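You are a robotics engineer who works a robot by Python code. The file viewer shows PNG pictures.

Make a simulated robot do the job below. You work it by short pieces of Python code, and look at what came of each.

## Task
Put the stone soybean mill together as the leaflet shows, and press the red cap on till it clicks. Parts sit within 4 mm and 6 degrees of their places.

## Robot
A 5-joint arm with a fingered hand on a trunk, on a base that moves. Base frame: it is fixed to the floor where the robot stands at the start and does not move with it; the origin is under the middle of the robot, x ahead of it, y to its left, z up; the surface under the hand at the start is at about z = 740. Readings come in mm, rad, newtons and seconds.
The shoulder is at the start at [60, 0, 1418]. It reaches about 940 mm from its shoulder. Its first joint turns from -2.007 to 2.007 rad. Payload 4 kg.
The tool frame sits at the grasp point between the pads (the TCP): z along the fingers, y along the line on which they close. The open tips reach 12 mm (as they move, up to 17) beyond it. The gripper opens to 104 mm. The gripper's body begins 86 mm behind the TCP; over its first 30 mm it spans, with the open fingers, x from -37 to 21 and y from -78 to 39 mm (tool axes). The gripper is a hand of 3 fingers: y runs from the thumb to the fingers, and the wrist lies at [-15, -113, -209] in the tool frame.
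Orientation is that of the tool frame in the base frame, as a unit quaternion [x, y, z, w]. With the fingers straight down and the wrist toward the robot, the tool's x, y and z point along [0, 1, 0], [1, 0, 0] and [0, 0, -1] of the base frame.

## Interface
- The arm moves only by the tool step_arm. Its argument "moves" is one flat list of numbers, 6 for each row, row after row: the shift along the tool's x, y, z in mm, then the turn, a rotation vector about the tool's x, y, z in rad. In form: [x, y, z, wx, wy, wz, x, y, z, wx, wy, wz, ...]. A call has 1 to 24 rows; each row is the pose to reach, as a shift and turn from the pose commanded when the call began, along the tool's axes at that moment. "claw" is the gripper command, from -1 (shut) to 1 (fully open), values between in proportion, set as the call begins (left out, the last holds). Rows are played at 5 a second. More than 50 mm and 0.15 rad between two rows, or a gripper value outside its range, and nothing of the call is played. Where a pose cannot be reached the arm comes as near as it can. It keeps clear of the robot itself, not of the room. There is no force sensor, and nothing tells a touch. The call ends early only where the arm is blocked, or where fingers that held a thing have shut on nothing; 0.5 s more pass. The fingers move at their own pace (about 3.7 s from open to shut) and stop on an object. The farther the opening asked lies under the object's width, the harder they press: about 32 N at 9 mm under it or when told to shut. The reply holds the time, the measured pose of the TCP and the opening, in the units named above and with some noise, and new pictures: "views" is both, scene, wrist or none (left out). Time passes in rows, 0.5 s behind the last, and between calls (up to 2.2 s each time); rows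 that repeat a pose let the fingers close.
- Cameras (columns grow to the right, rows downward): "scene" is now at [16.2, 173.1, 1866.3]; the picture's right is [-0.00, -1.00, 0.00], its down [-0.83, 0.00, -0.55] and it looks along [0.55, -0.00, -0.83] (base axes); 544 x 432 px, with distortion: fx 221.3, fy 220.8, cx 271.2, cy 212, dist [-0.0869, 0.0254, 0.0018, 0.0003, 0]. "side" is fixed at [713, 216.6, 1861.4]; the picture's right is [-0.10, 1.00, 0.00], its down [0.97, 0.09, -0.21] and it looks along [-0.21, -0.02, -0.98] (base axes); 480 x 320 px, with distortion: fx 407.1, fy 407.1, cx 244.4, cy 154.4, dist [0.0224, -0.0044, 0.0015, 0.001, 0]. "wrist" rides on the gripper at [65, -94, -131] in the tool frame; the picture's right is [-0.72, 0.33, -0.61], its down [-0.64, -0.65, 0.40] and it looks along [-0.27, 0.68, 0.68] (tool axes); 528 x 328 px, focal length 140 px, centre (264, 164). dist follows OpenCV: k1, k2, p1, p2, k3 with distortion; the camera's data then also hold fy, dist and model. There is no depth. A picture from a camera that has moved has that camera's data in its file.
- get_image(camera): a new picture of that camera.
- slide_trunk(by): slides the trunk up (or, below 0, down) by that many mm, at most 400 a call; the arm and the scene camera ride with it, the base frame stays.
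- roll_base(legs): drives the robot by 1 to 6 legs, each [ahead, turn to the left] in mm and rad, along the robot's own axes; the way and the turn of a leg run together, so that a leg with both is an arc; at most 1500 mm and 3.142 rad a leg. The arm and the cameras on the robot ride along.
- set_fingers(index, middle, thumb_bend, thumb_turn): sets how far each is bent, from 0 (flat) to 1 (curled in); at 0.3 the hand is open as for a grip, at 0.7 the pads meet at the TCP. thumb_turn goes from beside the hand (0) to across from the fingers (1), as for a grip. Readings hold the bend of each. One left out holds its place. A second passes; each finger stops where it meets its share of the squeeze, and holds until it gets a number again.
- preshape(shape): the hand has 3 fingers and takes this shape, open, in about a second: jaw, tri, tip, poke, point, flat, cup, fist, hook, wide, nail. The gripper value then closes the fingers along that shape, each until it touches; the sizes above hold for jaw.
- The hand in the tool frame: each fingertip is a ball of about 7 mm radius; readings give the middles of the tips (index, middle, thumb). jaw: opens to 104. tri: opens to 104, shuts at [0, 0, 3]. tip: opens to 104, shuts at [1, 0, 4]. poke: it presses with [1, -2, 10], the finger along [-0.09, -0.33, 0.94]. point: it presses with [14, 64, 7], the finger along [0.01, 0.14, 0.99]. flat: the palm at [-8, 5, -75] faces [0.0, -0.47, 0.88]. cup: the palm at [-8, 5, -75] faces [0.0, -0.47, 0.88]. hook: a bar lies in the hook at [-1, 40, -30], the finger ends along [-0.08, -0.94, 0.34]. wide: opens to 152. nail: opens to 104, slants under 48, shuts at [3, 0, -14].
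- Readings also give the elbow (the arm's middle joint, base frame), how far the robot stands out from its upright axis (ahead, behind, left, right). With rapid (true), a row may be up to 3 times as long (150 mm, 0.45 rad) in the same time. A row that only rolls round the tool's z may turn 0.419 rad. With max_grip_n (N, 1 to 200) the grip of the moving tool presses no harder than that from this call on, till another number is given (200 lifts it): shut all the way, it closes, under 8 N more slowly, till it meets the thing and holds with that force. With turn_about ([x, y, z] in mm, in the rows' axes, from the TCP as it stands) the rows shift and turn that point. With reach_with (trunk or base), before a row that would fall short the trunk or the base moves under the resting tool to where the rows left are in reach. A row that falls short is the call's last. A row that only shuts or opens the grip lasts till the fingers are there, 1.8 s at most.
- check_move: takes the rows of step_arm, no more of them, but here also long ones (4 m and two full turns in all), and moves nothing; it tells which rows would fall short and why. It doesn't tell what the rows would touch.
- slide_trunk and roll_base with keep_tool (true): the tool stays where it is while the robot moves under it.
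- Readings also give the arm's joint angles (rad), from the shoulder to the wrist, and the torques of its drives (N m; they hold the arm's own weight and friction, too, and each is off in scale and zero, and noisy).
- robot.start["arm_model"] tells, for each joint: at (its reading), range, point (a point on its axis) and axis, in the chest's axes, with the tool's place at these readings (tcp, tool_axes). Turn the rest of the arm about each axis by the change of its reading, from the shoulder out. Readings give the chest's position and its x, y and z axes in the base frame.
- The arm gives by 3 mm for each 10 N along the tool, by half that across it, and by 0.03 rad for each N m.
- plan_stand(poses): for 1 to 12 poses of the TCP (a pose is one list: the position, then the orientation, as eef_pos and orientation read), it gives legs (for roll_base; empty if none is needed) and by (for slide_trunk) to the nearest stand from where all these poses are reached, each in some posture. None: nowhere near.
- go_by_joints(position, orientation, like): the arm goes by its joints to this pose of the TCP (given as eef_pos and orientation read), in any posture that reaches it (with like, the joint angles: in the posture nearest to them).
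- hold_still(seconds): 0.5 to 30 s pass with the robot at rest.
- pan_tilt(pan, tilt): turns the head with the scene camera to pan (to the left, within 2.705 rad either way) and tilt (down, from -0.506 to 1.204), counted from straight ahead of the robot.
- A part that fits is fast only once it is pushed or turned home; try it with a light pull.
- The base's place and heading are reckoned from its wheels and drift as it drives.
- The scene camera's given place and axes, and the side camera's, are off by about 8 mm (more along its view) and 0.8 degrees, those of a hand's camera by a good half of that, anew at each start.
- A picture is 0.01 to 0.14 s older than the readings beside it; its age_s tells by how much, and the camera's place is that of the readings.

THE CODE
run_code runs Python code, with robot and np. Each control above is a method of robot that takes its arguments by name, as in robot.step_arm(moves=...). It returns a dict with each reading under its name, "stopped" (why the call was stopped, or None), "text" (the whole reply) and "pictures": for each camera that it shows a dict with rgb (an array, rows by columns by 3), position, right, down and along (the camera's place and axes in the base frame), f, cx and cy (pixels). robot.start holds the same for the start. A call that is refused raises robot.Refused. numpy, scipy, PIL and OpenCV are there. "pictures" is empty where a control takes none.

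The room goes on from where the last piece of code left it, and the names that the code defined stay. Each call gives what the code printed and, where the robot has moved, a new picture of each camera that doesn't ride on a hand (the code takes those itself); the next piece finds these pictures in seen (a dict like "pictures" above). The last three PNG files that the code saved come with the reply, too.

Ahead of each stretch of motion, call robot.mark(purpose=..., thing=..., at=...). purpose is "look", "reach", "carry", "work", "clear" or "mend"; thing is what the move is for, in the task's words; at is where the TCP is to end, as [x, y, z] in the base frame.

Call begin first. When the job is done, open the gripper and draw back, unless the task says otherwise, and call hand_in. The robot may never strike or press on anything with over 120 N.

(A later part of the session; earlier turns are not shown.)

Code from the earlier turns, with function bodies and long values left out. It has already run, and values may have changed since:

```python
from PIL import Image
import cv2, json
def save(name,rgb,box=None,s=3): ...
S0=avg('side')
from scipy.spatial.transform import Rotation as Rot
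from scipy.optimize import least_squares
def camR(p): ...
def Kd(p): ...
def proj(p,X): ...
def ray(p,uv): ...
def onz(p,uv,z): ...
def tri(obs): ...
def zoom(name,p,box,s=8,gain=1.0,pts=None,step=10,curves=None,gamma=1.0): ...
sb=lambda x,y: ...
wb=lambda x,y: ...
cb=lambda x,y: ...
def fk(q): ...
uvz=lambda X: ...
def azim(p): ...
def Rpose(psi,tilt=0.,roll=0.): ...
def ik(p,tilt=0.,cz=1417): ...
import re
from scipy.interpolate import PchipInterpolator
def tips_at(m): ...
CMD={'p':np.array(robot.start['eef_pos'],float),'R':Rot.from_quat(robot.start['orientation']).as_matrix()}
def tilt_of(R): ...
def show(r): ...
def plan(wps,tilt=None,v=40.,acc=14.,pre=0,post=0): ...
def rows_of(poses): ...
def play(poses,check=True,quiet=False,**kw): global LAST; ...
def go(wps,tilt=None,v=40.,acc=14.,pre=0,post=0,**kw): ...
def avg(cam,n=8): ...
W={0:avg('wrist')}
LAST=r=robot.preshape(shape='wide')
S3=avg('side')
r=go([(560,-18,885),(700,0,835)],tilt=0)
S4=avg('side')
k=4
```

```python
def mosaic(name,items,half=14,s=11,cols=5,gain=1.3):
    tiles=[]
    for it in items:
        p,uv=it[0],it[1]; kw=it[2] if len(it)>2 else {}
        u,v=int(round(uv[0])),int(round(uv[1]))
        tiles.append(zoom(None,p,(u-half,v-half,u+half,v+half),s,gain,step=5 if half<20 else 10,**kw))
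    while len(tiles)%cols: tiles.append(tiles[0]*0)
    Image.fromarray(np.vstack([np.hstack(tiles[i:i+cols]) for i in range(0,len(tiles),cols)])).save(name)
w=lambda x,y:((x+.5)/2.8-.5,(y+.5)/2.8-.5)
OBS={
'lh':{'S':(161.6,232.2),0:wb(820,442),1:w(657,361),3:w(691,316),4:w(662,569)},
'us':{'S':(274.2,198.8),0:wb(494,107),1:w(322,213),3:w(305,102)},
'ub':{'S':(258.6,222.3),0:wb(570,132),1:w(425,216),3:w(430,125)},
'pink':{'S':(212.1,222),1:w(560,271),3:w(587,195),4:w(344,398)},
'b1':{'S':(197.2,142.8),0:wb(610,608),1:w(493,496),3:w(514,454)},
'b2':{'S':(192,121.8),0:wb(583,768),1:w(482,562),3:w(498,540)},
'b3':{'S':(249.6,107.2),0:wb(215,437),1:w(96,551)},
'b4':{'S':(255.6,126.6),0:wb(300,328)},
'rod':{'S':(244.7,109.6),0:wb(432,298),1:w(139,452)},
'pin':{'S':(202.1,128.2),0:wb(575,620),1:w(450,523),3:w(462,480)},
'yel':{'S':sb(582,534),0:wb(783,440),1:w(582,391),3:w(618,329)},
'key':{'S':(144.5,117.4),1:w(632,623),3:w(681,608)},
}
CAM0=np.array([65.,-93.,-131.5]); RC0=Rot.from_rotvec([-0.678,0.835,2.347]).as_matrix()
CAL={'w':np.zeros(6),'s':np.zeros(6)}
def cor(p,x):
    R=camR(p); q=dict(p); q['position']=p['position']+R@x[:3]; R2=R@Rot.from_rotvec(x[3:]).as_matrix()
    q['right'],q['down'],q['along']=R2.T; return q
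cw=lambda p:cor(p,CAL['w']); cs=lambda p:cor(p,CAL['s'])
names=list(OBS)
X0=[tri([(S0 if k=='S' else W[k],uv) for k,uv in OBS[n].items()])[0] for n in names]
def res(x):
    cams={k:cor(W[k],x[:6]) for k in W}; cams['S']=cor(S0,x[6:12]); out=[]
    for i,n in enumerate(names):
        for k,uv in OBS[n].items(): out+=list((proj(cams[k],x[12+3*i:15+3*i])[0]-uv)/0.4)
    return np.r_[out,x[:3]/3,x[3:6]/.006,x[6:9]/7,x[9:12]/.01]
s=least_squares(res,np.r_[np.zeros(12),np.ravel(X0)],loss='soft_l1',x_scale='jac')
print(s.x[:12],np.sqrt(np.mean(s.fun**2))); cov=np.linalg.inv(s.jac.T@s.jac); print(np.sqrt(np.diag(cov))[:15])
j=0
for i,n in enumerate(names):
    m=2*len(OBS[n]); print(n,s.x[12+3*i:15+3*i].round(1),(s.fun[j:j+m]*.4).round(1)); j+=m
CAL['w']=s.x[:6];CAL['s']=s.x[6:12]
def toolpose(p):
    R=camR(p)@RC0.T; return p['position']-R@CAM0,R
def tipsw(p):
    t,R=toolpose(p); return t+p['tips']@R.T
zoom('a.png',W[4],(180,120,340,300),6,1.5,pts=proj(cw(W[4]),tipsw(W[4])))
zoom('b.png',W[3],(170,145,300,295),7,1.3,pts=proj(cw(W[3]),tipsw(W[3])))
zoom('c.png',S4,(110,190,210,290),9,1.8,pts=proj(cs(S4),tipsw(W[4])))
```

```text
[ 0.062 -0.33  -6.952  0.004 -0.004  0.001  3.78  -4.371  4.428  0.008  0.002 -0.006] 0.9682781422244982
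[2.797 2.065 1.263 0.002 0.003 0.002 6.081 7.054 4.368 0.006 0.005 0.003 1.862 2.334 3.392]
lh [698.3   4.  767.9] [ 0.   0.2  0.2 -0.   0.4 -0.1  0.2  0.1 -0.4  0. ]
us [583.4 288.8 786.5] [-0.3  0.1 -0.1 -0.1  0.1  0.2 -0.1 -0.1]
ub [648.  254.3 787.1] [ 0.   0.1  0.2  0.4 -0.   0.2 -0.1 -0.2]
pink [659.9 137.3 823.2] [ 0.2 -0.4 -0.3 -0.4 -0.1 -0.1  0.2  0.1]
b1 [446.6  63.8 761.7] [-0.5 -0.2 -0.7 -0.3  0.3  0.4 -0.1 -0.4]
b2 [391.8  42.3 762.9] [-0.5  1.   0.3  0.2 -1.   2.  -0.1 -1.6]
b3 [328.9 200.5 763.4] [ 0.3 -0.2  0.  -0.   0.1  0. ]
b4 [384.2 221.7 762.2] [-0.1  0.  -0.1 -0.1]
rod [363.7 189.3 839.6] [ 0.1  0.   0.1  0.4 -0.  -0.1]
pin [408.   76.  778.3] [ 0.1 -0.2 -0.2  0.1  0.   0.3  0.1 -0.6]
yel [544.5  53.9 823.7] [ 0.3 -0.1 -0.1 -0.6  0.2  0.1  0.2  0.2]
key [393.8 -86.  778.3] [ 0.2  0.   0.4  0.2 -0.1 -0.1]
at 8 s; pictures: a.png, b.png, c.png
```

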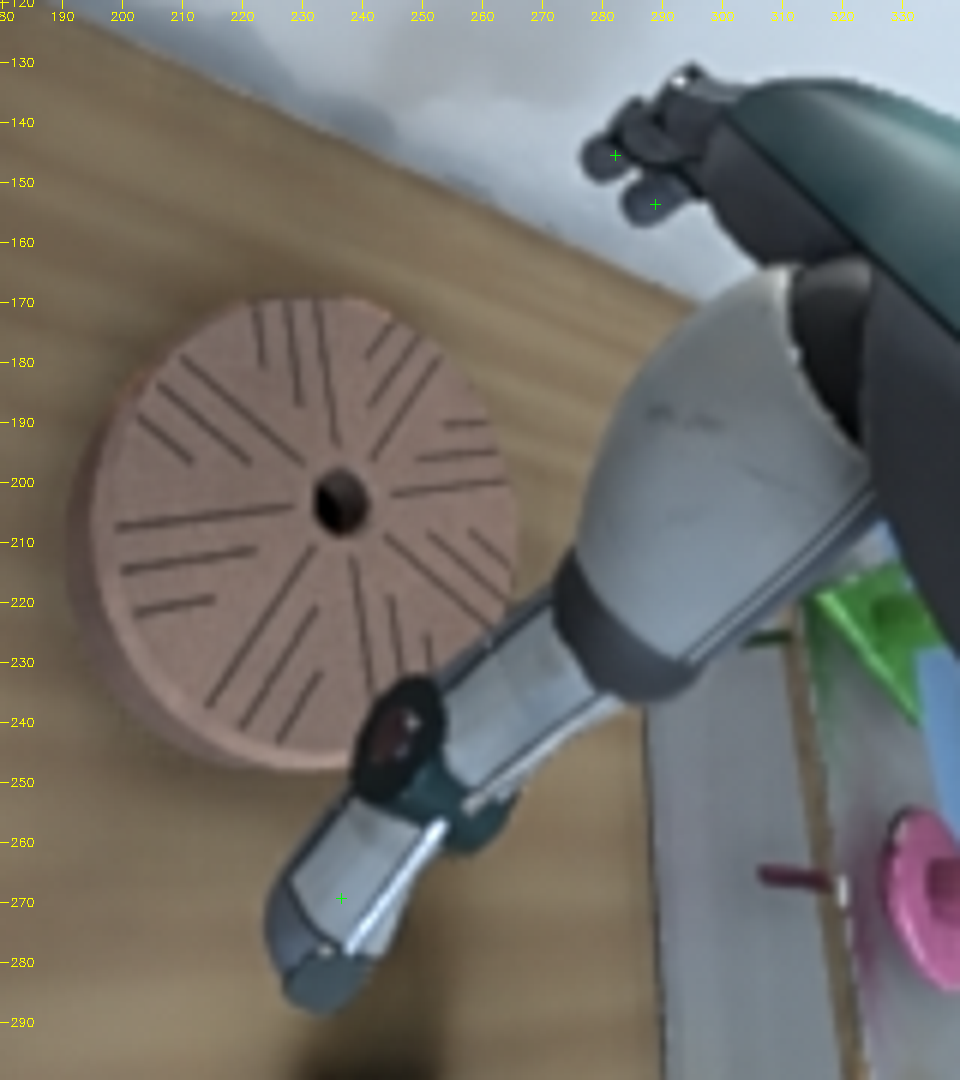

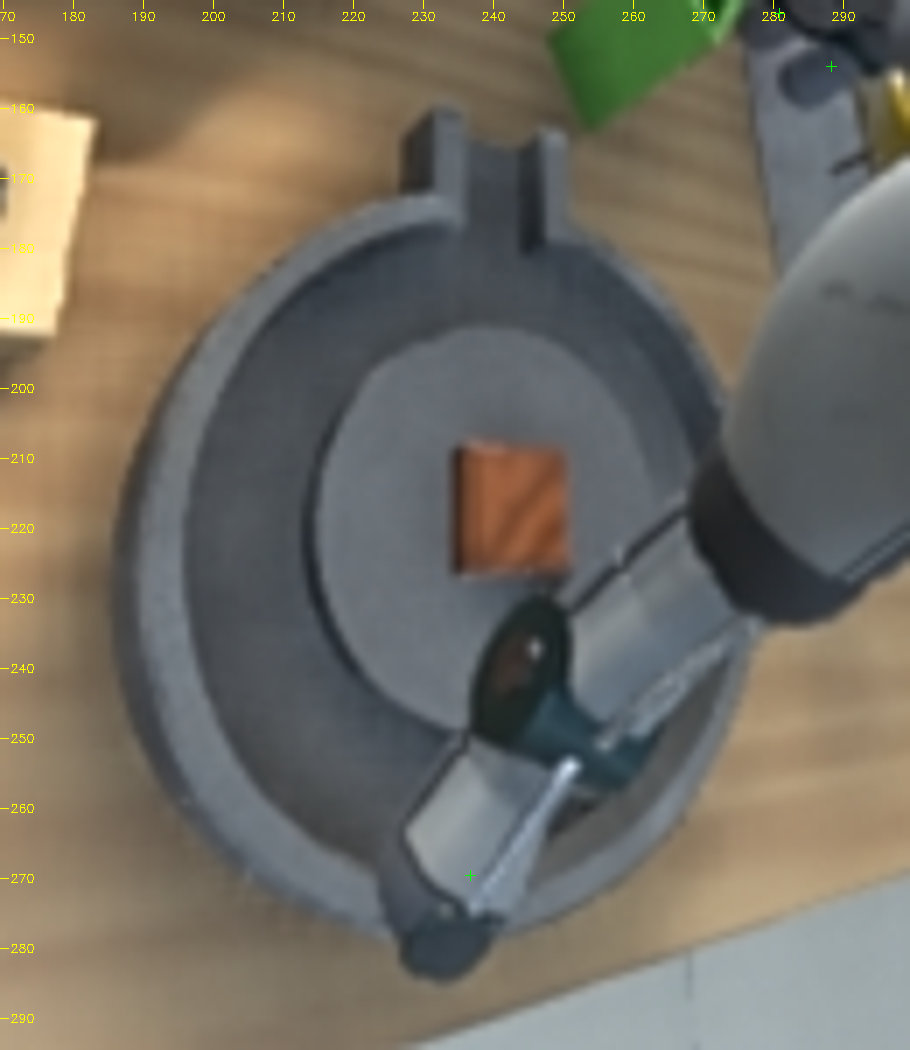

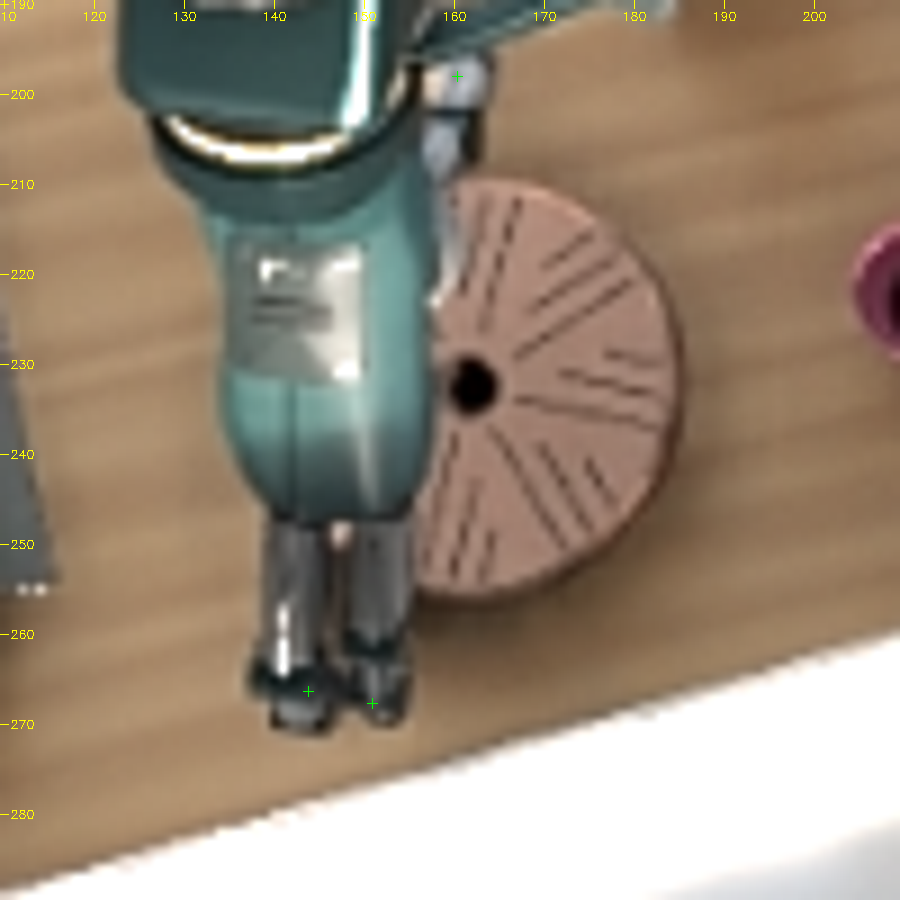

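```python
from scipy.ndimage import map_coordinates, gaussian_filter1d
def circ(c,r,a): a=np.asarray(a,float); return np.c_[c[0]+r*np.cos(a),c[1]+r*np.sin(a),np.full(len(a),c[2])]
A360=np.radians(np.arange(0,360,6.))
def samp(p,uv):
    return np.stack([map_coordinates(p['rgb'][...,c],[uv[...,1],uv[...,0]],order=3,mode='nearest') for c in range(3)],-1)
def find_edges(p,uv,n,rng=2.0,pol=0,minc=4):
    t=np.arange(-rng-.5,rng+.501,.1); pr=samp(p,uv[:,None]+n[:,None]*t[None,:,None])
    g=gaussian_filter1d(pr,3,axis=1,order=1,mode='nearest')*10
    if np.isscalar(pol): m=np.linalg.norm(g,axis=2)/1.73 if pol==0 else pol*g.mean(2)
    else: m=g@np.array(pol,float)
    i=m[:,5:-5].argmax(1)+5; st=m[np.arange(len(i)),i]
    H_,W_=p['rgb'].shape[:2]
    ok=(i>5)&(i<len(t)-6)&(st>minc)&(uv[:,0]>3)&(uv[:,1]>3)&(uv[:,0]<W_-4)&(uv[:,1]<H_-4)
    if 'mask' in p: ok&=p['mask'][np.clip(uv[:,1].round().astype(int),0,H_-1),np.clip(uv[:,0].round().astype(int),0,W_-1)]==0
    return uv+n*t[i][:,None],ok
def circ_edges(p,c,r,rng=2.,pol=0,ang=None,minc=4):
    a=A360 if ang is None else np.radians(ang)
    uv=proj(p,circ(c,r,a)); tn=proj(p,circ(c,r,a+.01))-uv; n=np.c_[tn[:,1],-tn[:,0]]; n/=np.linalg.norm(n,axis=1)[:,None]
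    n*=np.sign(np.sum(n*(proj(p,circ(c,r+.1,a))-uv),1))[:,None]
    e,ok=find_edges(p,uv,n,rng,pol,minc); per=np.linalg.norm(tn,axis=1).mean()*100*2*np.pi
    return a[ok],e[ok],n[ok],per
def setmask(p,polys):
    m=np.zeros(p['rgb'].shape[:2],np.uint8)
    for q in polys: cv2.fillPoly(m,[np.int32(q)],1)
    p['mask']=m
JAWM=[(226,242),(238,220),(262,208),(270,175),(262,160),(300,130),(528,130),(528,328),(400,328),(325,206),(285,230),(262,244),(234,254)]
WIDEM=[(221,272),(236,232),(264,215),(278,180),(280,160),(274,140),(295,128),(528,130),(528,328),(400,328),(325,208),(295,238),(268,255),(250,268),(240,290),(228,290)]
for k in (0,1,2): setmask(W[k],[JAWM])
for k in (3,4): setmask(W[k],[WIDEM])
SV={'S':S0}
CI={ # name: [x,y,z,r], polarity(outward), views
'lh':dict(x=[698.3,4,767.9,9],pol=1,v=['S',1,3,4]),
'us':dict(x=[583.4,288.8,786.5,7.7],pol=1,v=['S',1,2,3]),
'ub':dict(x=[648,254.3,787.1,11],pol=1,v=['S',0,1,2,3]),
'pink':dict(x=[659.9,137.3,823.2,17],pol=1,v=['S',4]),
'fun':dict(x=[385,133,800,26],pol=(0,.7,.7),v=['S',1,2,3]),
'ped':dict(x=[393.8,-86,768,54],pol=-1,v=['S',1,3]),
'rim':dict(x=[393.8,-86,770,88],pol=1,v=['S',0,1,3]),
}
print(tri([(cs(S0),(222.9,120.2)),(cw(W[1]),w(330,502)),(cw(W[3]),w(308,443))]))
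def cam(k): return cs(SV[k]) if isinstance(k,str) else cw(W[k])
def drawc(k,box,s,name,g=1.3,extra=[]):
    p=cam(k); zoom(name,p,box,s,g,curves=[proj(p,circ(c['x'][:3],c['x'][3],A360)) for c in CI.values()]+[proj(p,e) for e in extra])
drawc('S',(100,75,300,260),6,'a.png'); drawc(3,(60,10,300,290),4.5,'b.png'); drawc(0,(190,170,380,328),6,'c.png')
```

```text
(array([384.854, 132.879, 796.761]), [array([ 0.4, -0.1]), array([0.6, 0.8]), array([ 0.5, -0.9])])
at 8 s; pictures: a.png, b.png, c.png
```

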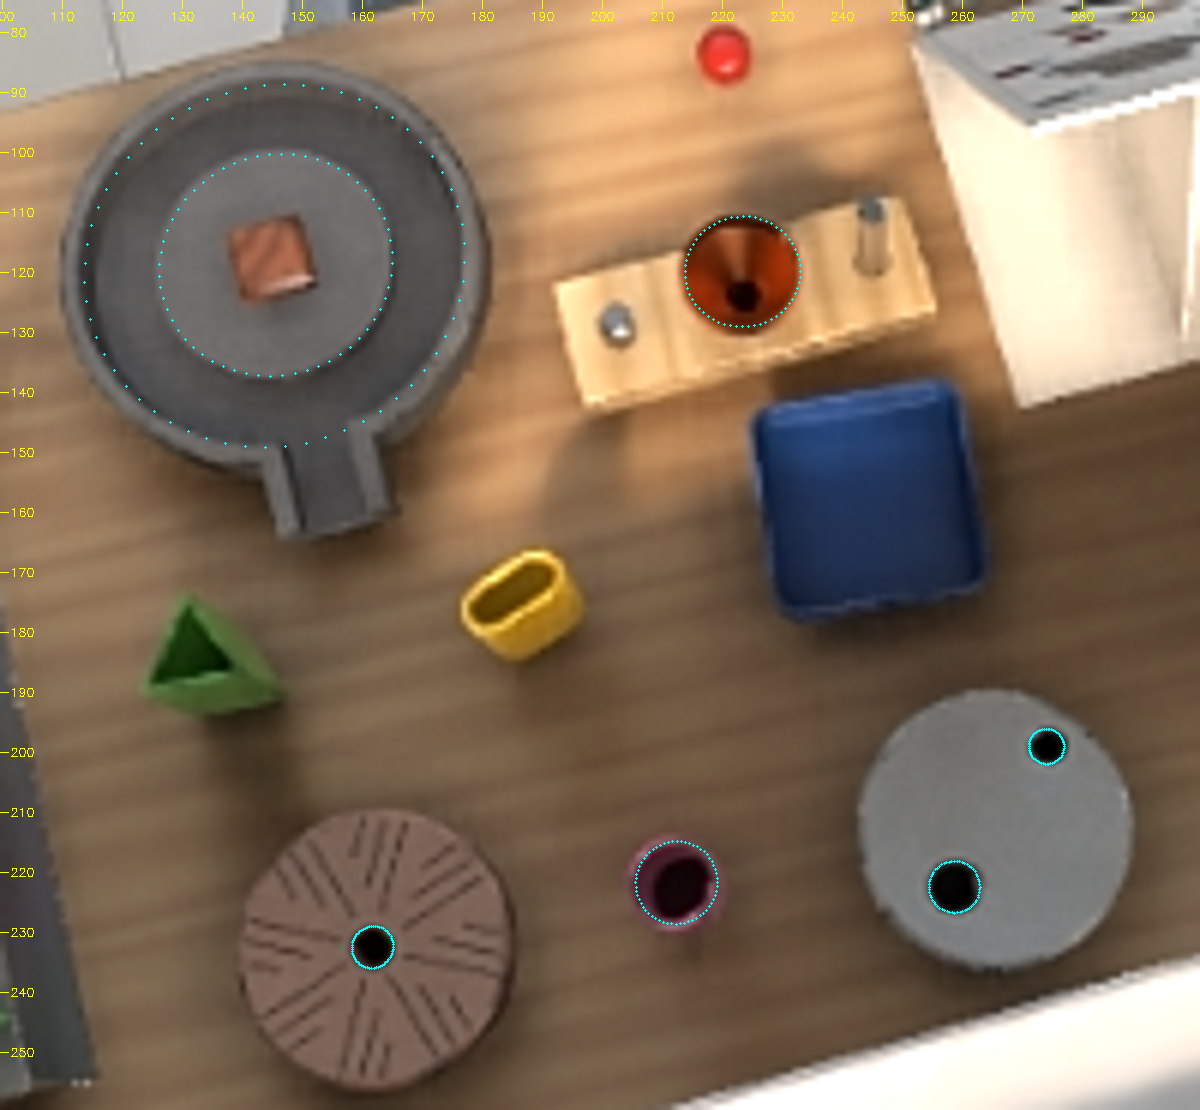

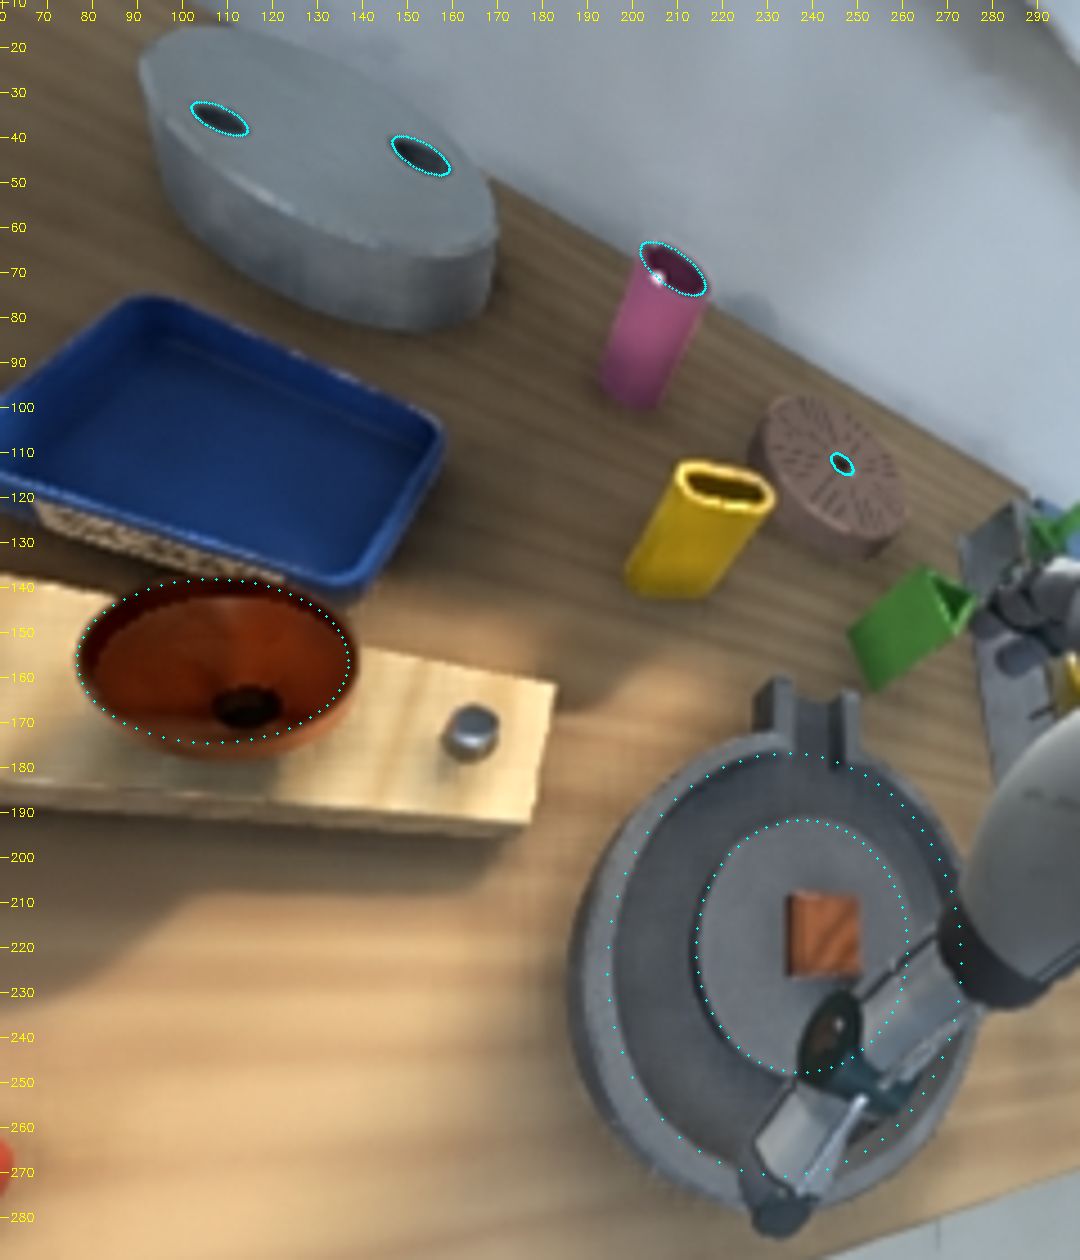

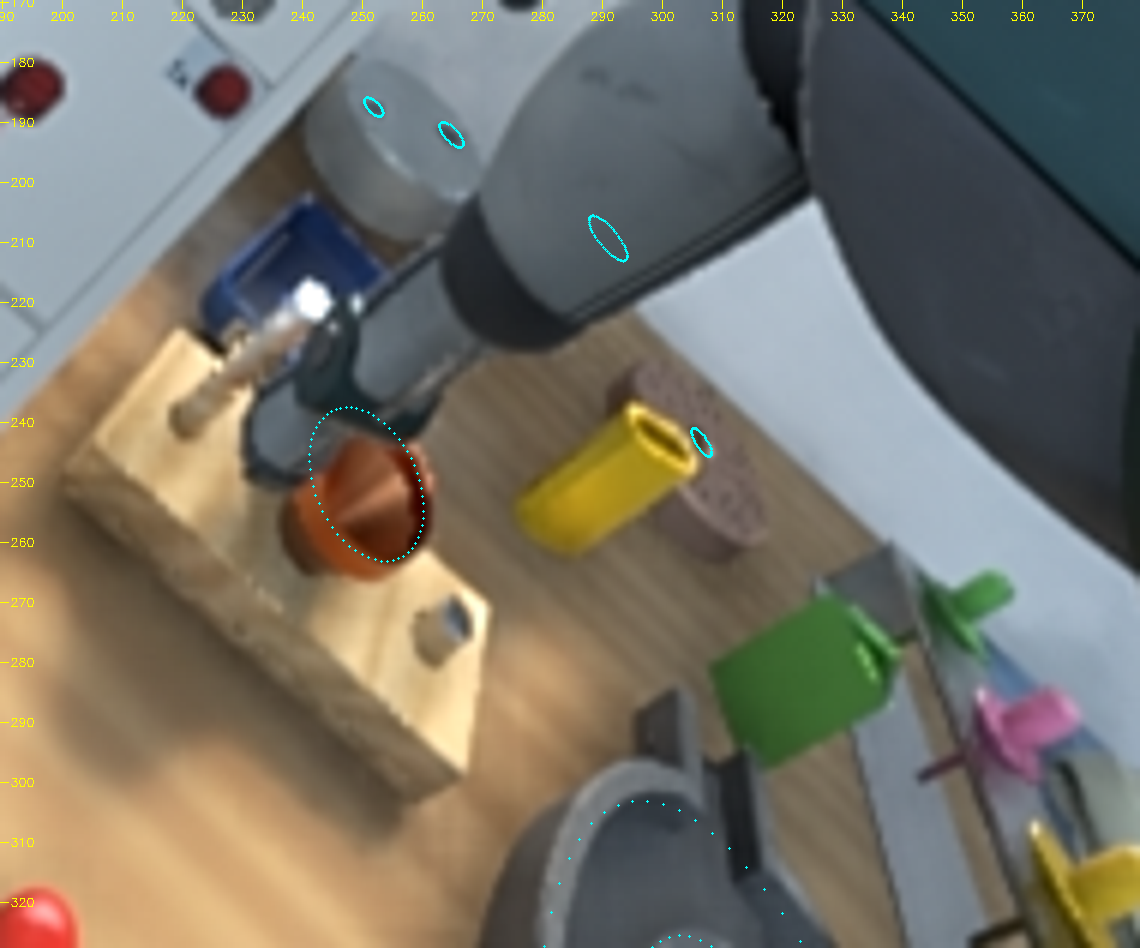

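```python
del CI['fun']
CI['ped']['x']=[394,-88,768,55]; CI['rim']['x']=[394,-88,771,89]; CI['pink']['x'][3]=16
for n in ['us','ub','lh','key','b2']: OBS.pop(n,None)
OBS['us_p']={'S':(274.2,198.8),0:wb(494,107),1:w(322,213),3:w(305,102)}
TIPO=[(4,0,(280.6,145.8),.6),(4,1,(287.4,153.4),.6),(4,2,(232.5,277.5),1.5),(3,2,(233,276.5),1.5),(0,0,(268.7,160.6),.6),(0,1,(276.2,167.3),.6),(0,2,(237,243.5),1.5)]
DP={}; CAL['pp']=np.zeros(2)
def cw(p,d=None,x=None,pp=None):
    q=dict(p)
    d=p.get('dp') if d is None else d
    if d is not None:
        q['position']=p['position']+d[:3]; Q=Rot.from_rotvec(d[3:]).as_matrix()
        for k in ['right','down','along']: q[k]=Q@p[k]
    q=cor(q,CAL['w'] if x is None else x); pp=CAL['pp'] if pp is None else pp
    q['cx']=p['cx']+pp[0]; q['cy']=p['cy']+pp[1]; return q
def BA(iters=3,rng=2.,tipw=1.,verbose=True,sp=.6,sr=.0015):
  for it in range(iters):
    E=[]
    for n,c in CI.items():
        for k in c['v']:
            a,e,nn,per=circ_edges(cam(k),c['x'][:3],c['x'][3],min(rng,c.get('rng',9)) if it==0 else 1.2,c['pol'],c.get('ang',{}).get(k))
            if len(a)>5: E.append((n,k,a,e,nn,0.3*np.sqrt(60/min(per/3,20))))
    wk=sorted({k for _,k,*_ in E if not isinstance(k,str)}|{k for o in OBS.values() for k in o if not isinstance(k,str)}); cn=list(CI); pn=list(OBS)
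    X0=[tri([(cam(k),uv) for k,uv in OBS[n].items()])[0] for n in pn]
    x0=np.r_[CAL['w'],CAL['s'],CAL['pp'],np.ravel([W[k].get('dp',np.zeros(6)) for k in wk]),np.ravel([CI[n]['x'] for n in cn]),np.ravel(X0)]
    o1=14+6*len(wk); o2=o1+4*len(cn)
    def res(x,rep=False):
        cams={k:cw(W[k],x[14+6*i:20+6*i],x[:6],x[12:14]) for i,k in enumerate(wk)}; cS=cor(S0,x[6:12]); out=[]
        gc=lambda k:cS if isinstance(k,str) else cams[k]
        for n,k,a,e,nn,sg in E:
            c=x[o1+4*cn.index(n):][:4]; d=np.sum((proj(gc(k),circ(c,c[3],a))-e)*nn,1); m=np.median(d) if rep else d.mean(); out.append((d-0.7*d.mean())/sg)
            if rep: print('   ',n,k,len(a),'mean %.2f sd %.2f'%(m,d.std()),end=';')
        for i,n in enumerate(pn):
            for k,uv in OBS[n].items(): out.append((proj(gc(k),x[o2+3*i:][:3])[0]-uv)/0.5)
        for k,j,uv,sg in TIPO:
            d=proj(cw(W[k],np.zeros(6),x[:6],x[12:14]),tipsw(W[k])[j])[0]-uv; out.append(d/sg*tipw)
            if rep: print('tip',k,j,d,end=';')
        D=x[14:o1].reshape(-1,6)
        return np.r_[np.concatenate(out),x[:3]/3.5,x[3:6]/.006,x[6:9]/8,x[9:12]/.01,(x[12:14]+.25)/.4,D[:,:3].ravel()/sp,D[:,3:].ravel()/sr]
    s=least_squares(res,x0,loss='soft_l1',x_scale='jac',max_nfev=25); x=s.x
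    CAL['w'],CAL['s'],CAL['pp']=x[:6],x[6:12],x[12:14]
    for i,k in enumerate(wk): W[k]['dp']=x[14+6*i:20+6*i]
    for i,n in enumerate(cn): CI[n]['x']=x[o1+4*i:][:4]
  sd=np.sqrt(np.diag(np.linalg.pinv(s.jac.T@s.jac)))
  if verbose: res(x,True); print()
  print('w',CAL['w'],sd[:3],'s',CAL['s'],'pp',CAL['pp'])
  if verbose:
    for k in wk: print(k,W[k]['dp'],'eef-camtcp',W[k]['eef']-toolpose(W[k])[0])
  for i,n in enumerate(cn): print(n,np.round(CI[n]['x'],1),sd[o1+4*i:][:4].round(1))
  PT.update({n:x[o2+3*i:][:3] for i,n in enumerate(pn)}); print({n:PT[n].round(1) for n in pn})
PT={}
import time;t=time.time()
BA(2,2.5,tipw=0.01,verbose=False); BA(2,1.5); print(time.time()-t)
drawc('S',(100,75,300,260),6,'a.png'); drawc(3,(170,145,300,295),7,'b.png'); drawc(4,(80,110,300,300),6,'c.png')
```

```text
w [ 0.817  0.259 -7.635  0.008 -0.001  0.004] [3.348 2.219 1.924] s [ 5.41  -4.281  6.289  0.008 -0.001 -0.003] pp [-0.295 -0.054]
lh [698.1   2.7 771.7   8.1] [2.3 2.6 3.6 0.4]
us [583.9 286.9 789.6   7.1] [2.3 2.7 3.4 0.3]
ub [648.  251.8 790.3  10.7] [2.3 2.8 3.5 0.3]
pink [659.6 133.6 827.   16. ] [2.2 2.6 3.4 0.2]
ped [394.1 -87.2 774.3  55. ] [1.9 2.6 3.4 0.4]
rim [394.2 -87.2 780.1  88.6] [1.9 2.5 3.3 0.5]
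{'pink': array([659.5, 135.4, 826.8]), 'b1': array([447. ,  62.8, 764.7]), 'b3': array([329.6, 199.3, 765.7]), 'b4': array([385.2, 220.3, 764.9]), 'rod': array([363.9, 188. , 841.8]), 'pin': array([408.5,  75. , 780.7]), 'yel': array([544.5,  52.7, 826.4]), 'us_p': array([583.5, 286.7, 790.3])}
    lh S 60 mean -0.16 sd 0.20;    lh 1 60 mean 0.40 sd 0.17;    lh 3 60 mean 0.29 sd 0.16;    lh 4 60 mean -0.01 sd 0.19;    us S 60 mean -0.10 sd 0.23;    us 1 60 mean 0.10 sd 0.13;    us 2 60 mean 0.20 sd 0.13;    us 3 60 mean 0.10 sd 0.16;    ub S 60 mean -0.09 sd 0.32;    ub 0 32 mean 0.01 sd 0.22;    ub 1 60 mean 0.00 sd 0.20;    ub 2 60 mean 0.29 sd 0.13;    ub 3 60 mean 0.00 sd 0.23;    pink S 57 mean 0.27 sd 0.29;    pink 4 53 mean 0.48 sd 0.51;    ped S 60 mean 0.02 sd 0.15;    ped 1 44 mean -0.09 sd 0.14;    ped 3 39 mean -0.09 sd 0.21;    rim S 56 mean -0.08 sd 0.12;    rim 0 14 mean -0.01 sd 0.22;    rim 1 46 mean 0.05 sd 0.23;    rim 3 36 mean 0.10 sd 0.25;tip 4 0 [-0.056 -0.375];tip 4 1 [-0.047  0.426];tip 4 2 [ 0.331 -2.338];tip 3 2 [ 0.087 -1.102];tip 0 0 [-0.063  0.499];tip 0 1 [0.125 0.845];tip 0 2 [ 0.656 -1.097];
w [ 1.98  -1.033 -2.434  0.006 -0.002  0.007] [0.633 0.865 1.226] s [ 3.493 -0.733  7.049  0.007 -0.001 -0.   ] pp [-0.372 -0.138]
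0 [-0.235 -2.436 -0.087 -0.001 -0.    -0.001] eef-camtcp [-0.172  0.214  1.095]
1 [-0.334  0.325  0.044  0.     0.     0.   ] eef-camtcp [-0.3    0.365  0.318]
2 [-0.018  0.185  0.512  0.001 -0.002  0.001] eef-camtcp [ 0.066 -0.024 -0.791]
3 [ 0.618  0.585 -0.07   0.001  0.     0.001] eef-camtcp [ 0.106 -0.016 -0.732]
4 [ 0.113 -0.372 -0.273 -0.    -0.    -0.   ] eef-camtcp [-0.847 -0.589 -1.264]
lh [702.4   0.7 768.8   8.1] [1.3 1.1 1.6 0.4]
us [589.  285.5 787.5   7.1] [1.5 1.3 1.4 0.3]
ub [653.  250.1 788.1  10.7] [1.5 1.2 1.5 0.3]
pink [664.2 131.7 824.8  16.1] [1.3 1.1 1.4 0.2]
ped [398.  -88.2 772.   54.9] [1.1 1.  1.7 0.4]
rim [398.  -88.2 778.   88.5] [1.1 1.  1.5 0.5]
{'pink': array([664.1, 133.6, 824.4]), 'b1': array([451.4,  61.5, 762.5]), 'b3': array([334.4, 198.6, 763.6]), 'b4': array([390.1, 219.7, 762.9]), 'rod': array([368.8, 186.9, 839.8]), 'pin': array([412.9,  73.8, 778.6]), 'yel': array([548.8,  51. , 824.1]), 'us_p': array([588.6, 285.3, 788.2])}
13.692316770553589
at 8 s; pictures: a.png, b.png, c.png
```

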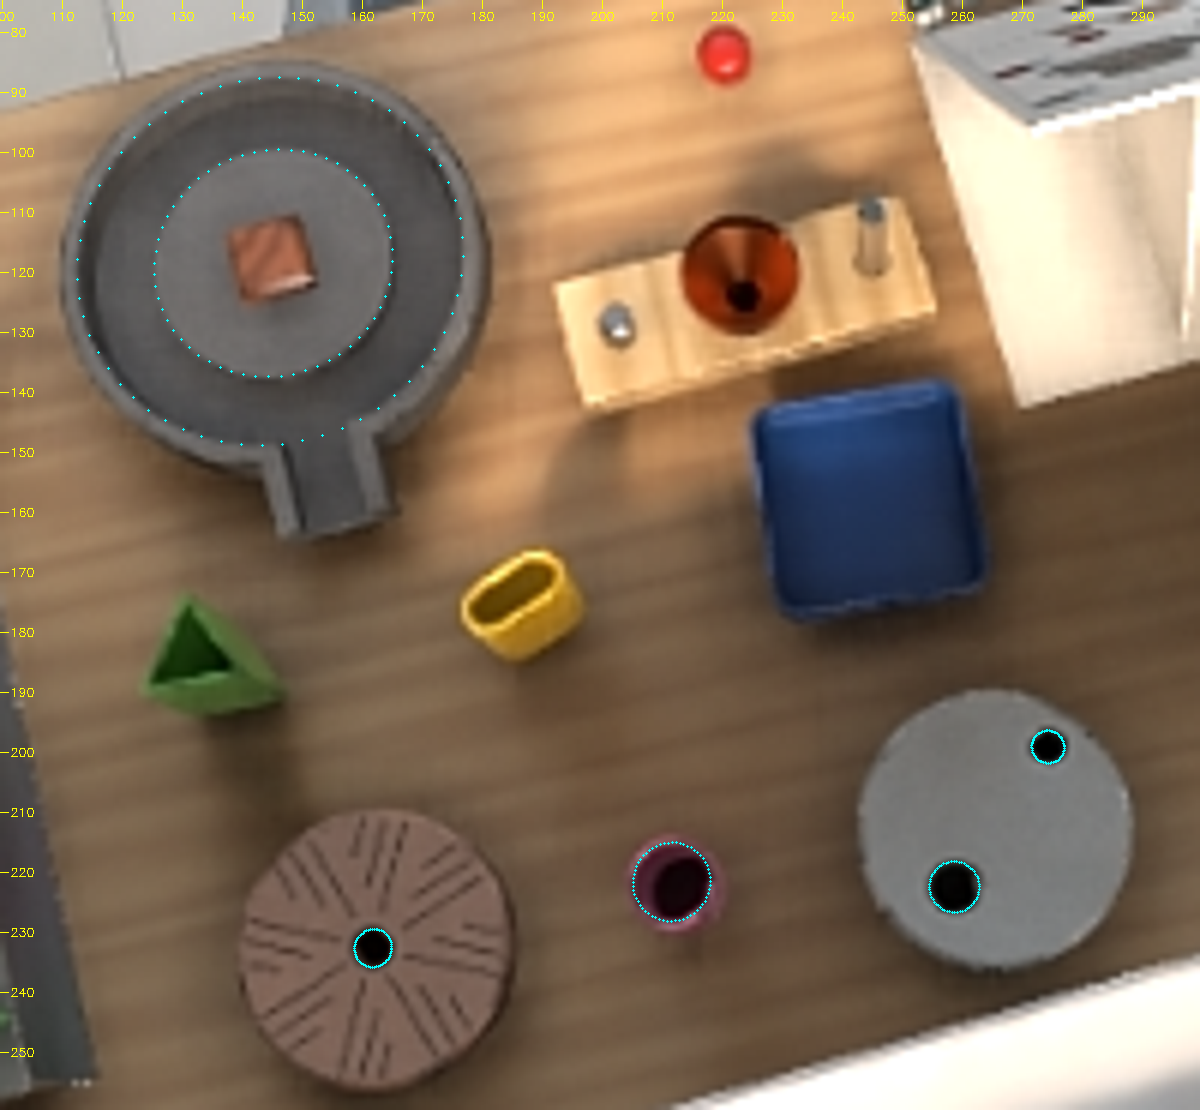

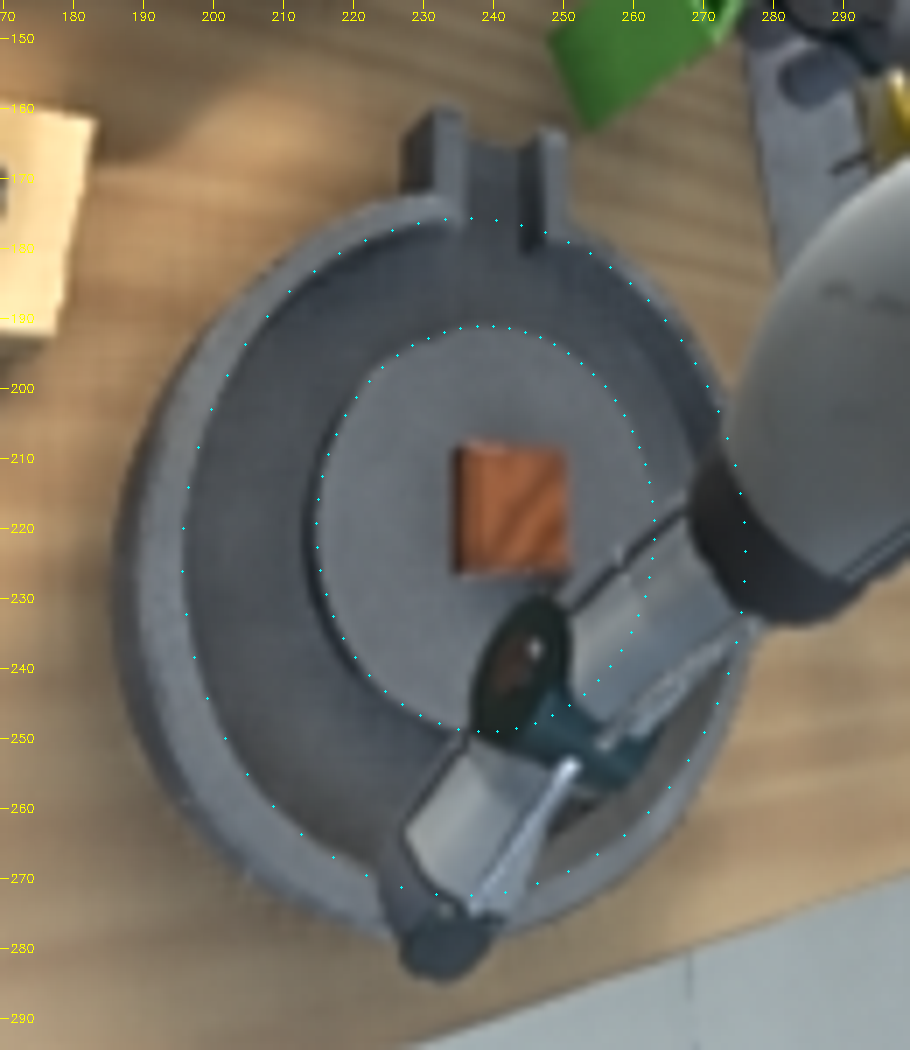

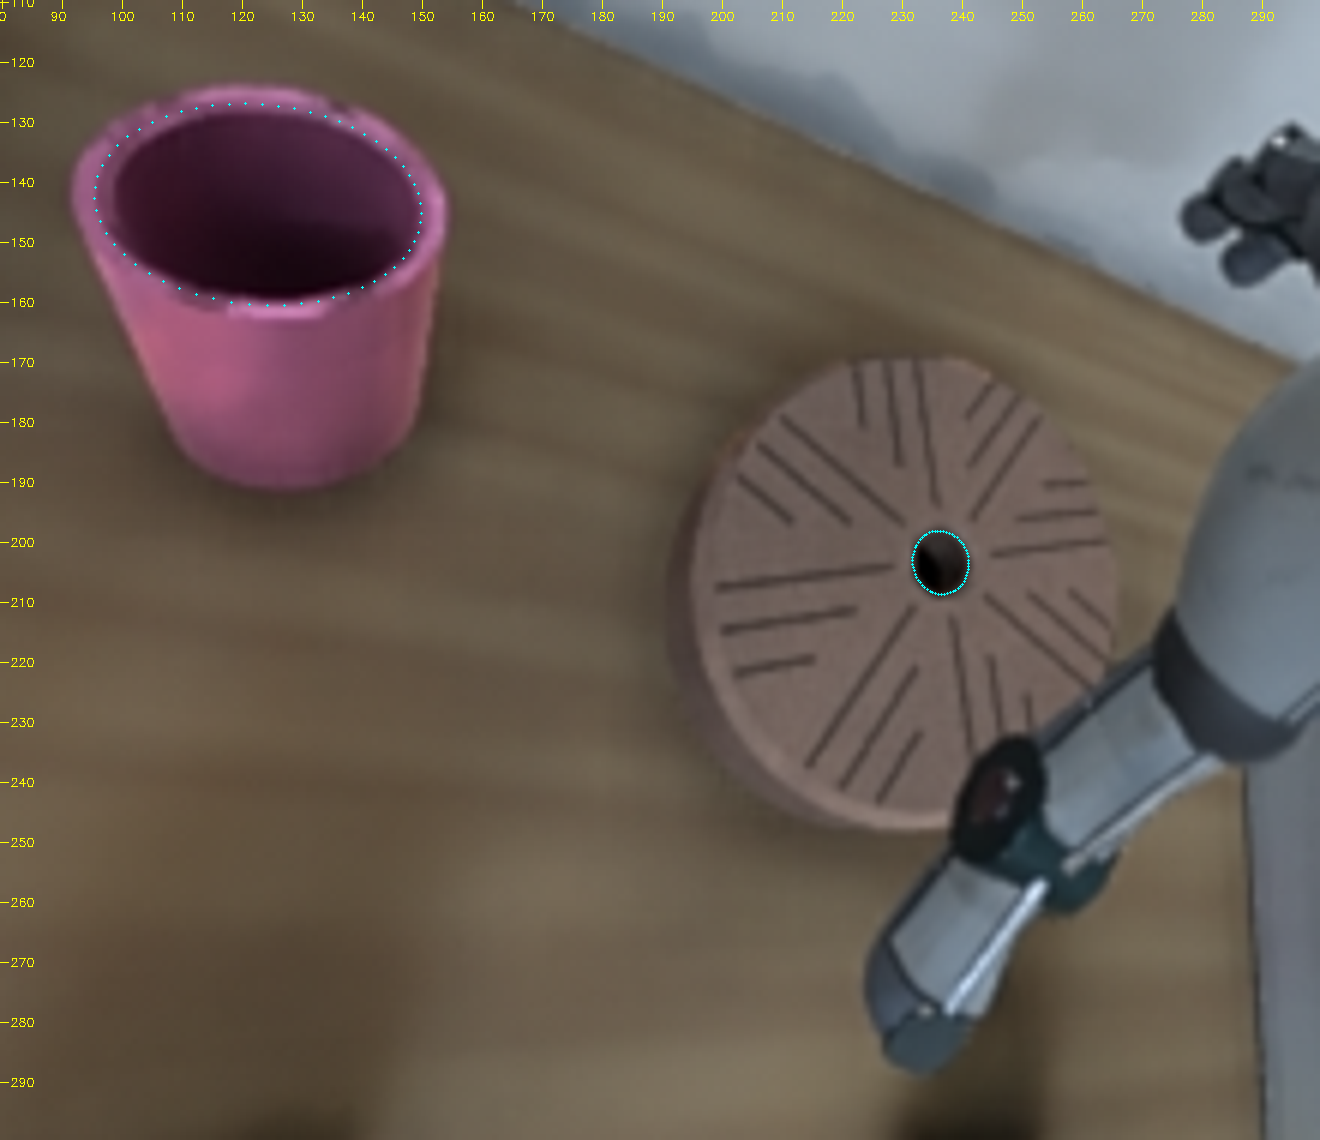

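```python
CI['pink']['x']=[664,132,824.6,14.8]; CI['pink']['v']=[4]; del CI['pink']
OBS['pink']={'S':(212.0,222),1:w(560,271),3:w(587,195)}
BA(1,1.5,verbose=False)
def ortho(p,c,half,z,res=.25):
    g=np.arange(-half,half,res); YY,XX=np.meshgrid(-g,-g)
    uv=proj(p,np.c_[XX.ravel()+c[0],YY.ravel()+c[1],np.full(XX.size,z)]).reshape(len(g),len(g),2).astype(np.float32)
    return cv2.remap(p['rgb'].astype(np.float32),uv[...,0],uv[...,1],cv2.INTER_CUBIC)
def groove(p,c,rr=np.arange(16,52,1.)):
    best=[]
    for a in np.arange(0,45,.25):
        X=np.vstack([circ(c,r_,np.radians(a+45*np.arange(8))) for r_ in rr]); best.append((np.median(samp(p,proj(p,X)).mean(1)),a))
    return min(best)[1]
lh=CI['lh']['x']; print('groove',groove(cam(4),lh),groove(cam('S'),lh))
B=CI['ped']['x']
def sq(c,h,a,z,n=12):
    t=np.linspace(-h,h,n); P_=np.vstack([np.c_[t,0*t+h],np.c_[t,0*t-h],np.c_[0*t+h,t],np.c_[0*t-h,t]]); a=np.radians(a)
    P_=P_@np.array([[np.cos(a),np.sin(a)],[-np.sin(a),np.cos(a)]]); return np.c_[P_+c[:2],np.full(len(P_),z)]
e=onz(cam('S'),[(146,164.2),(164.6,159.6)],778); print('spout',e,np.degrees(np.arctan2(*(e.mean(0)-B[:3])[[1,0]])))
ims=[]
for k in ['S',1,3]:
    p=cam(k); u=proj(p,B[:3])[0].round().astype(int)
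    ims.append(zoom(None,p,(u[0]-14,u[1]-15,u[0]+16,u[1]+15),15,1.4,curves=[proj(p,sq(B,17,21,772)),proj(p,sq(B,17,21,780))]))
Image.fromarray(np.hstack(ims)).save('a.png')
ex=[circ([lh[0],lh[1],z],r_,A360) for z,r_ in [(740,61),(766,61)]]
drawc(4,(180,160,280,260),10,'b.png',1.6,ex); drawc(3,(215,85,275,145),15,'c.png',1.6,ex)
```

```text
w [ 2.155 -2.728 -2.631 -0.001 -0.005  0.007] [0.644 0.931 1.094] s [ 3.478  3.912  1.225  0.01  -0.     0.003] pp [-0.591 -0.301]
lh [704.   -0.8 764.8   8.2] [1.4 1.2 2.1 0.5]
us [590.9 286.5 784.5   7.1] [1.7 1.2 1.8 0.3]
ub [655.2 250.7 784.6  10.8] [1.8 1.1 1.9 0.3]
ped [397.3 -89.2 770.2  55.3] [0.9 1.1 1.8 0.4]
rim [397.3 -89.1 776.3  89.1] [0.9 1.1 1.7 0.5]
{'pink': array([667.2, 132.9, 820.6]), 'b1': array([451.5,  61.5, 760.4]), 'b3': array([334.1, 199.9, 762. ]), 'b4': array([390.3, 220.8, 760.8]), 'rod': array([369.2, 188.1, 838.6]), 'pin': array([412.8,  74. , 776.9]), 'yel': array([549.7,  50.6, 821.9]), 'us_p': array([590.5, 286.3, 785.2])}
groove 38.0 38.0
spout [[528.278 -65.618 778.   ]
 [511.061 -17.281 778.   ]] 21.296024380263425
at 8 s; pictures: a.png, b.png, c.png
```

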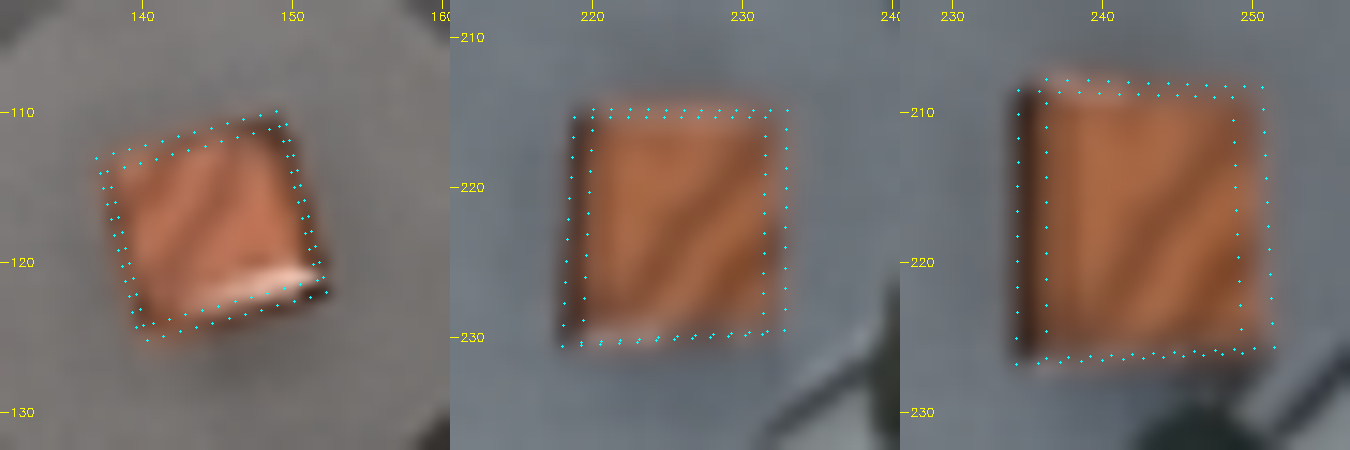

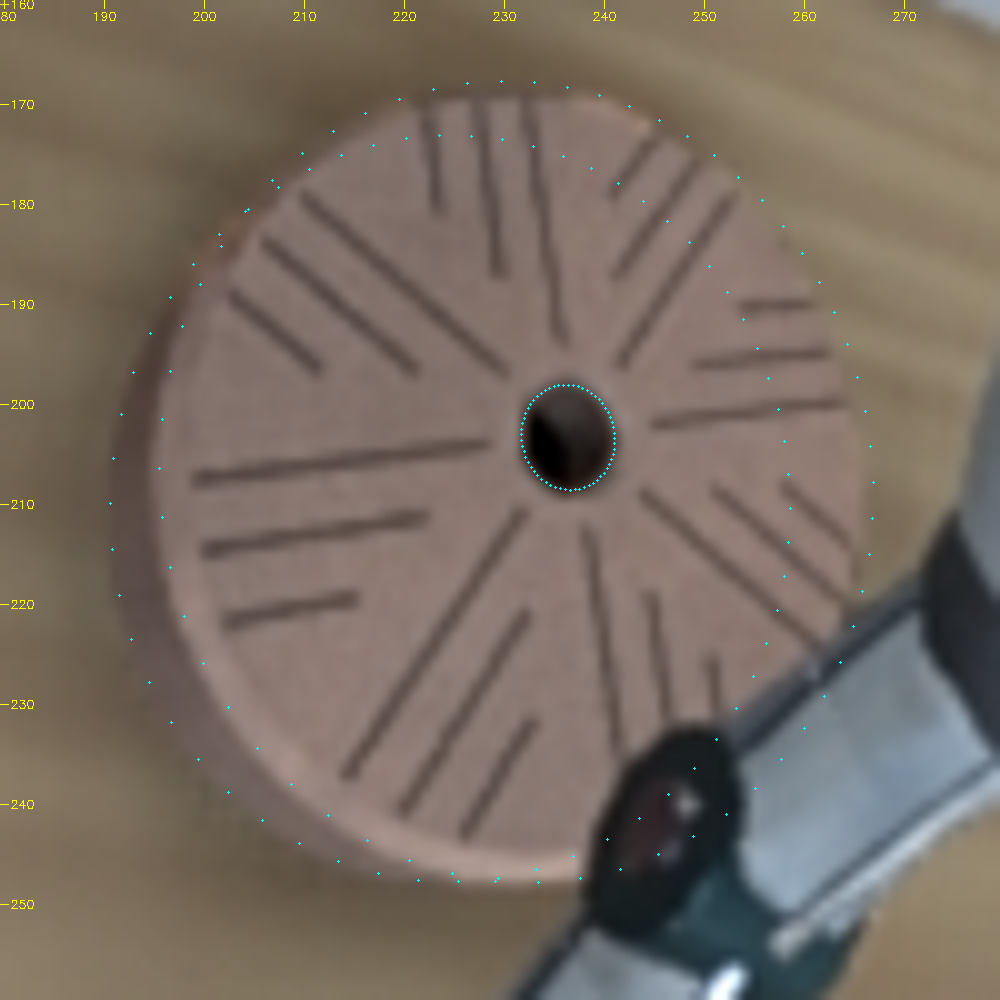

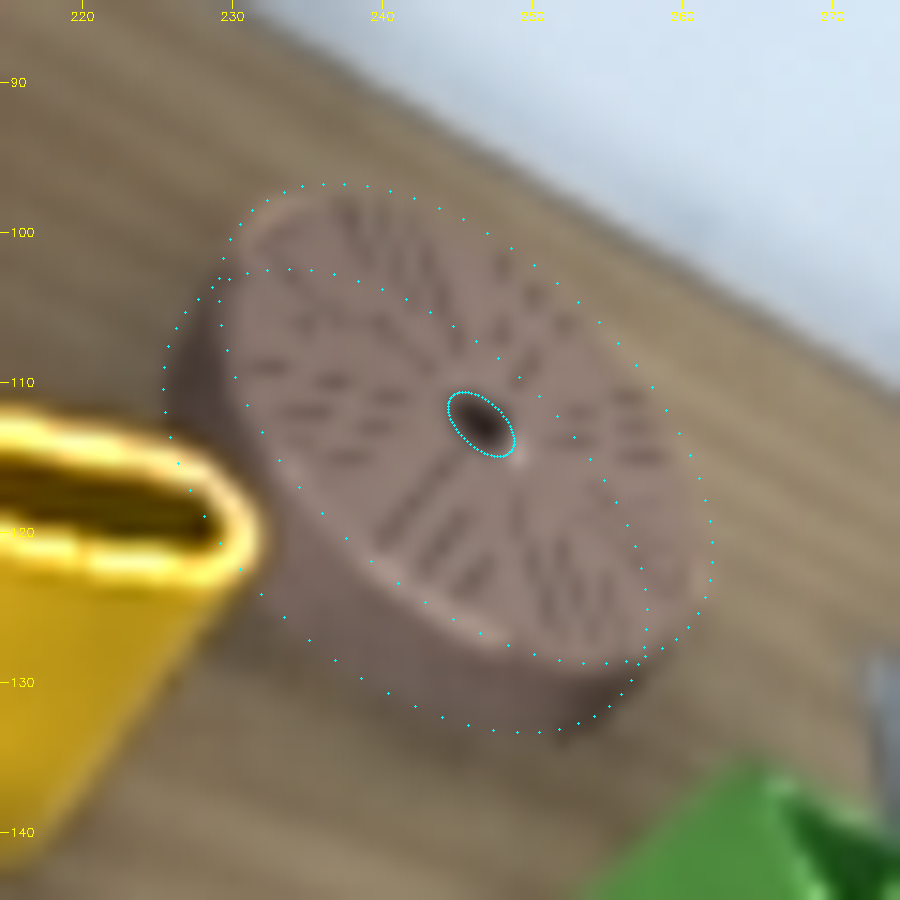

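```python
r=go([(703.8,-0.8,754)],v=25,acc=10)
W[5]=avg('wrist'); setmask(W[5],[WIDEM]); S5=avg('side')
CI['lh']['v']=['S',1,3,4,5]
drawc(5,(170,120,340,328),5,'a.png',1.6,ex)
```

```text
t 9.3 pos [701.4, -0.3, 752.3] cmd [703.8  -0.8 754. ] rot err(tool) [0.003 0.003 0.   ] open 151.6 stopped None
  tips [[6.7, 83.1, -15.0], [-11.2, 82.4, -13.0], [0.4, -83.2, -14.2]] tq [0.3, -23.02, 1.29, -4.85, -0.07, -0.67, 0.16] bend [0.14, 0.16, 0.0, 1.0] chest [-0.0, 0.6, 1331.4]
at 9 s; pictures: scene, side, a.png
```

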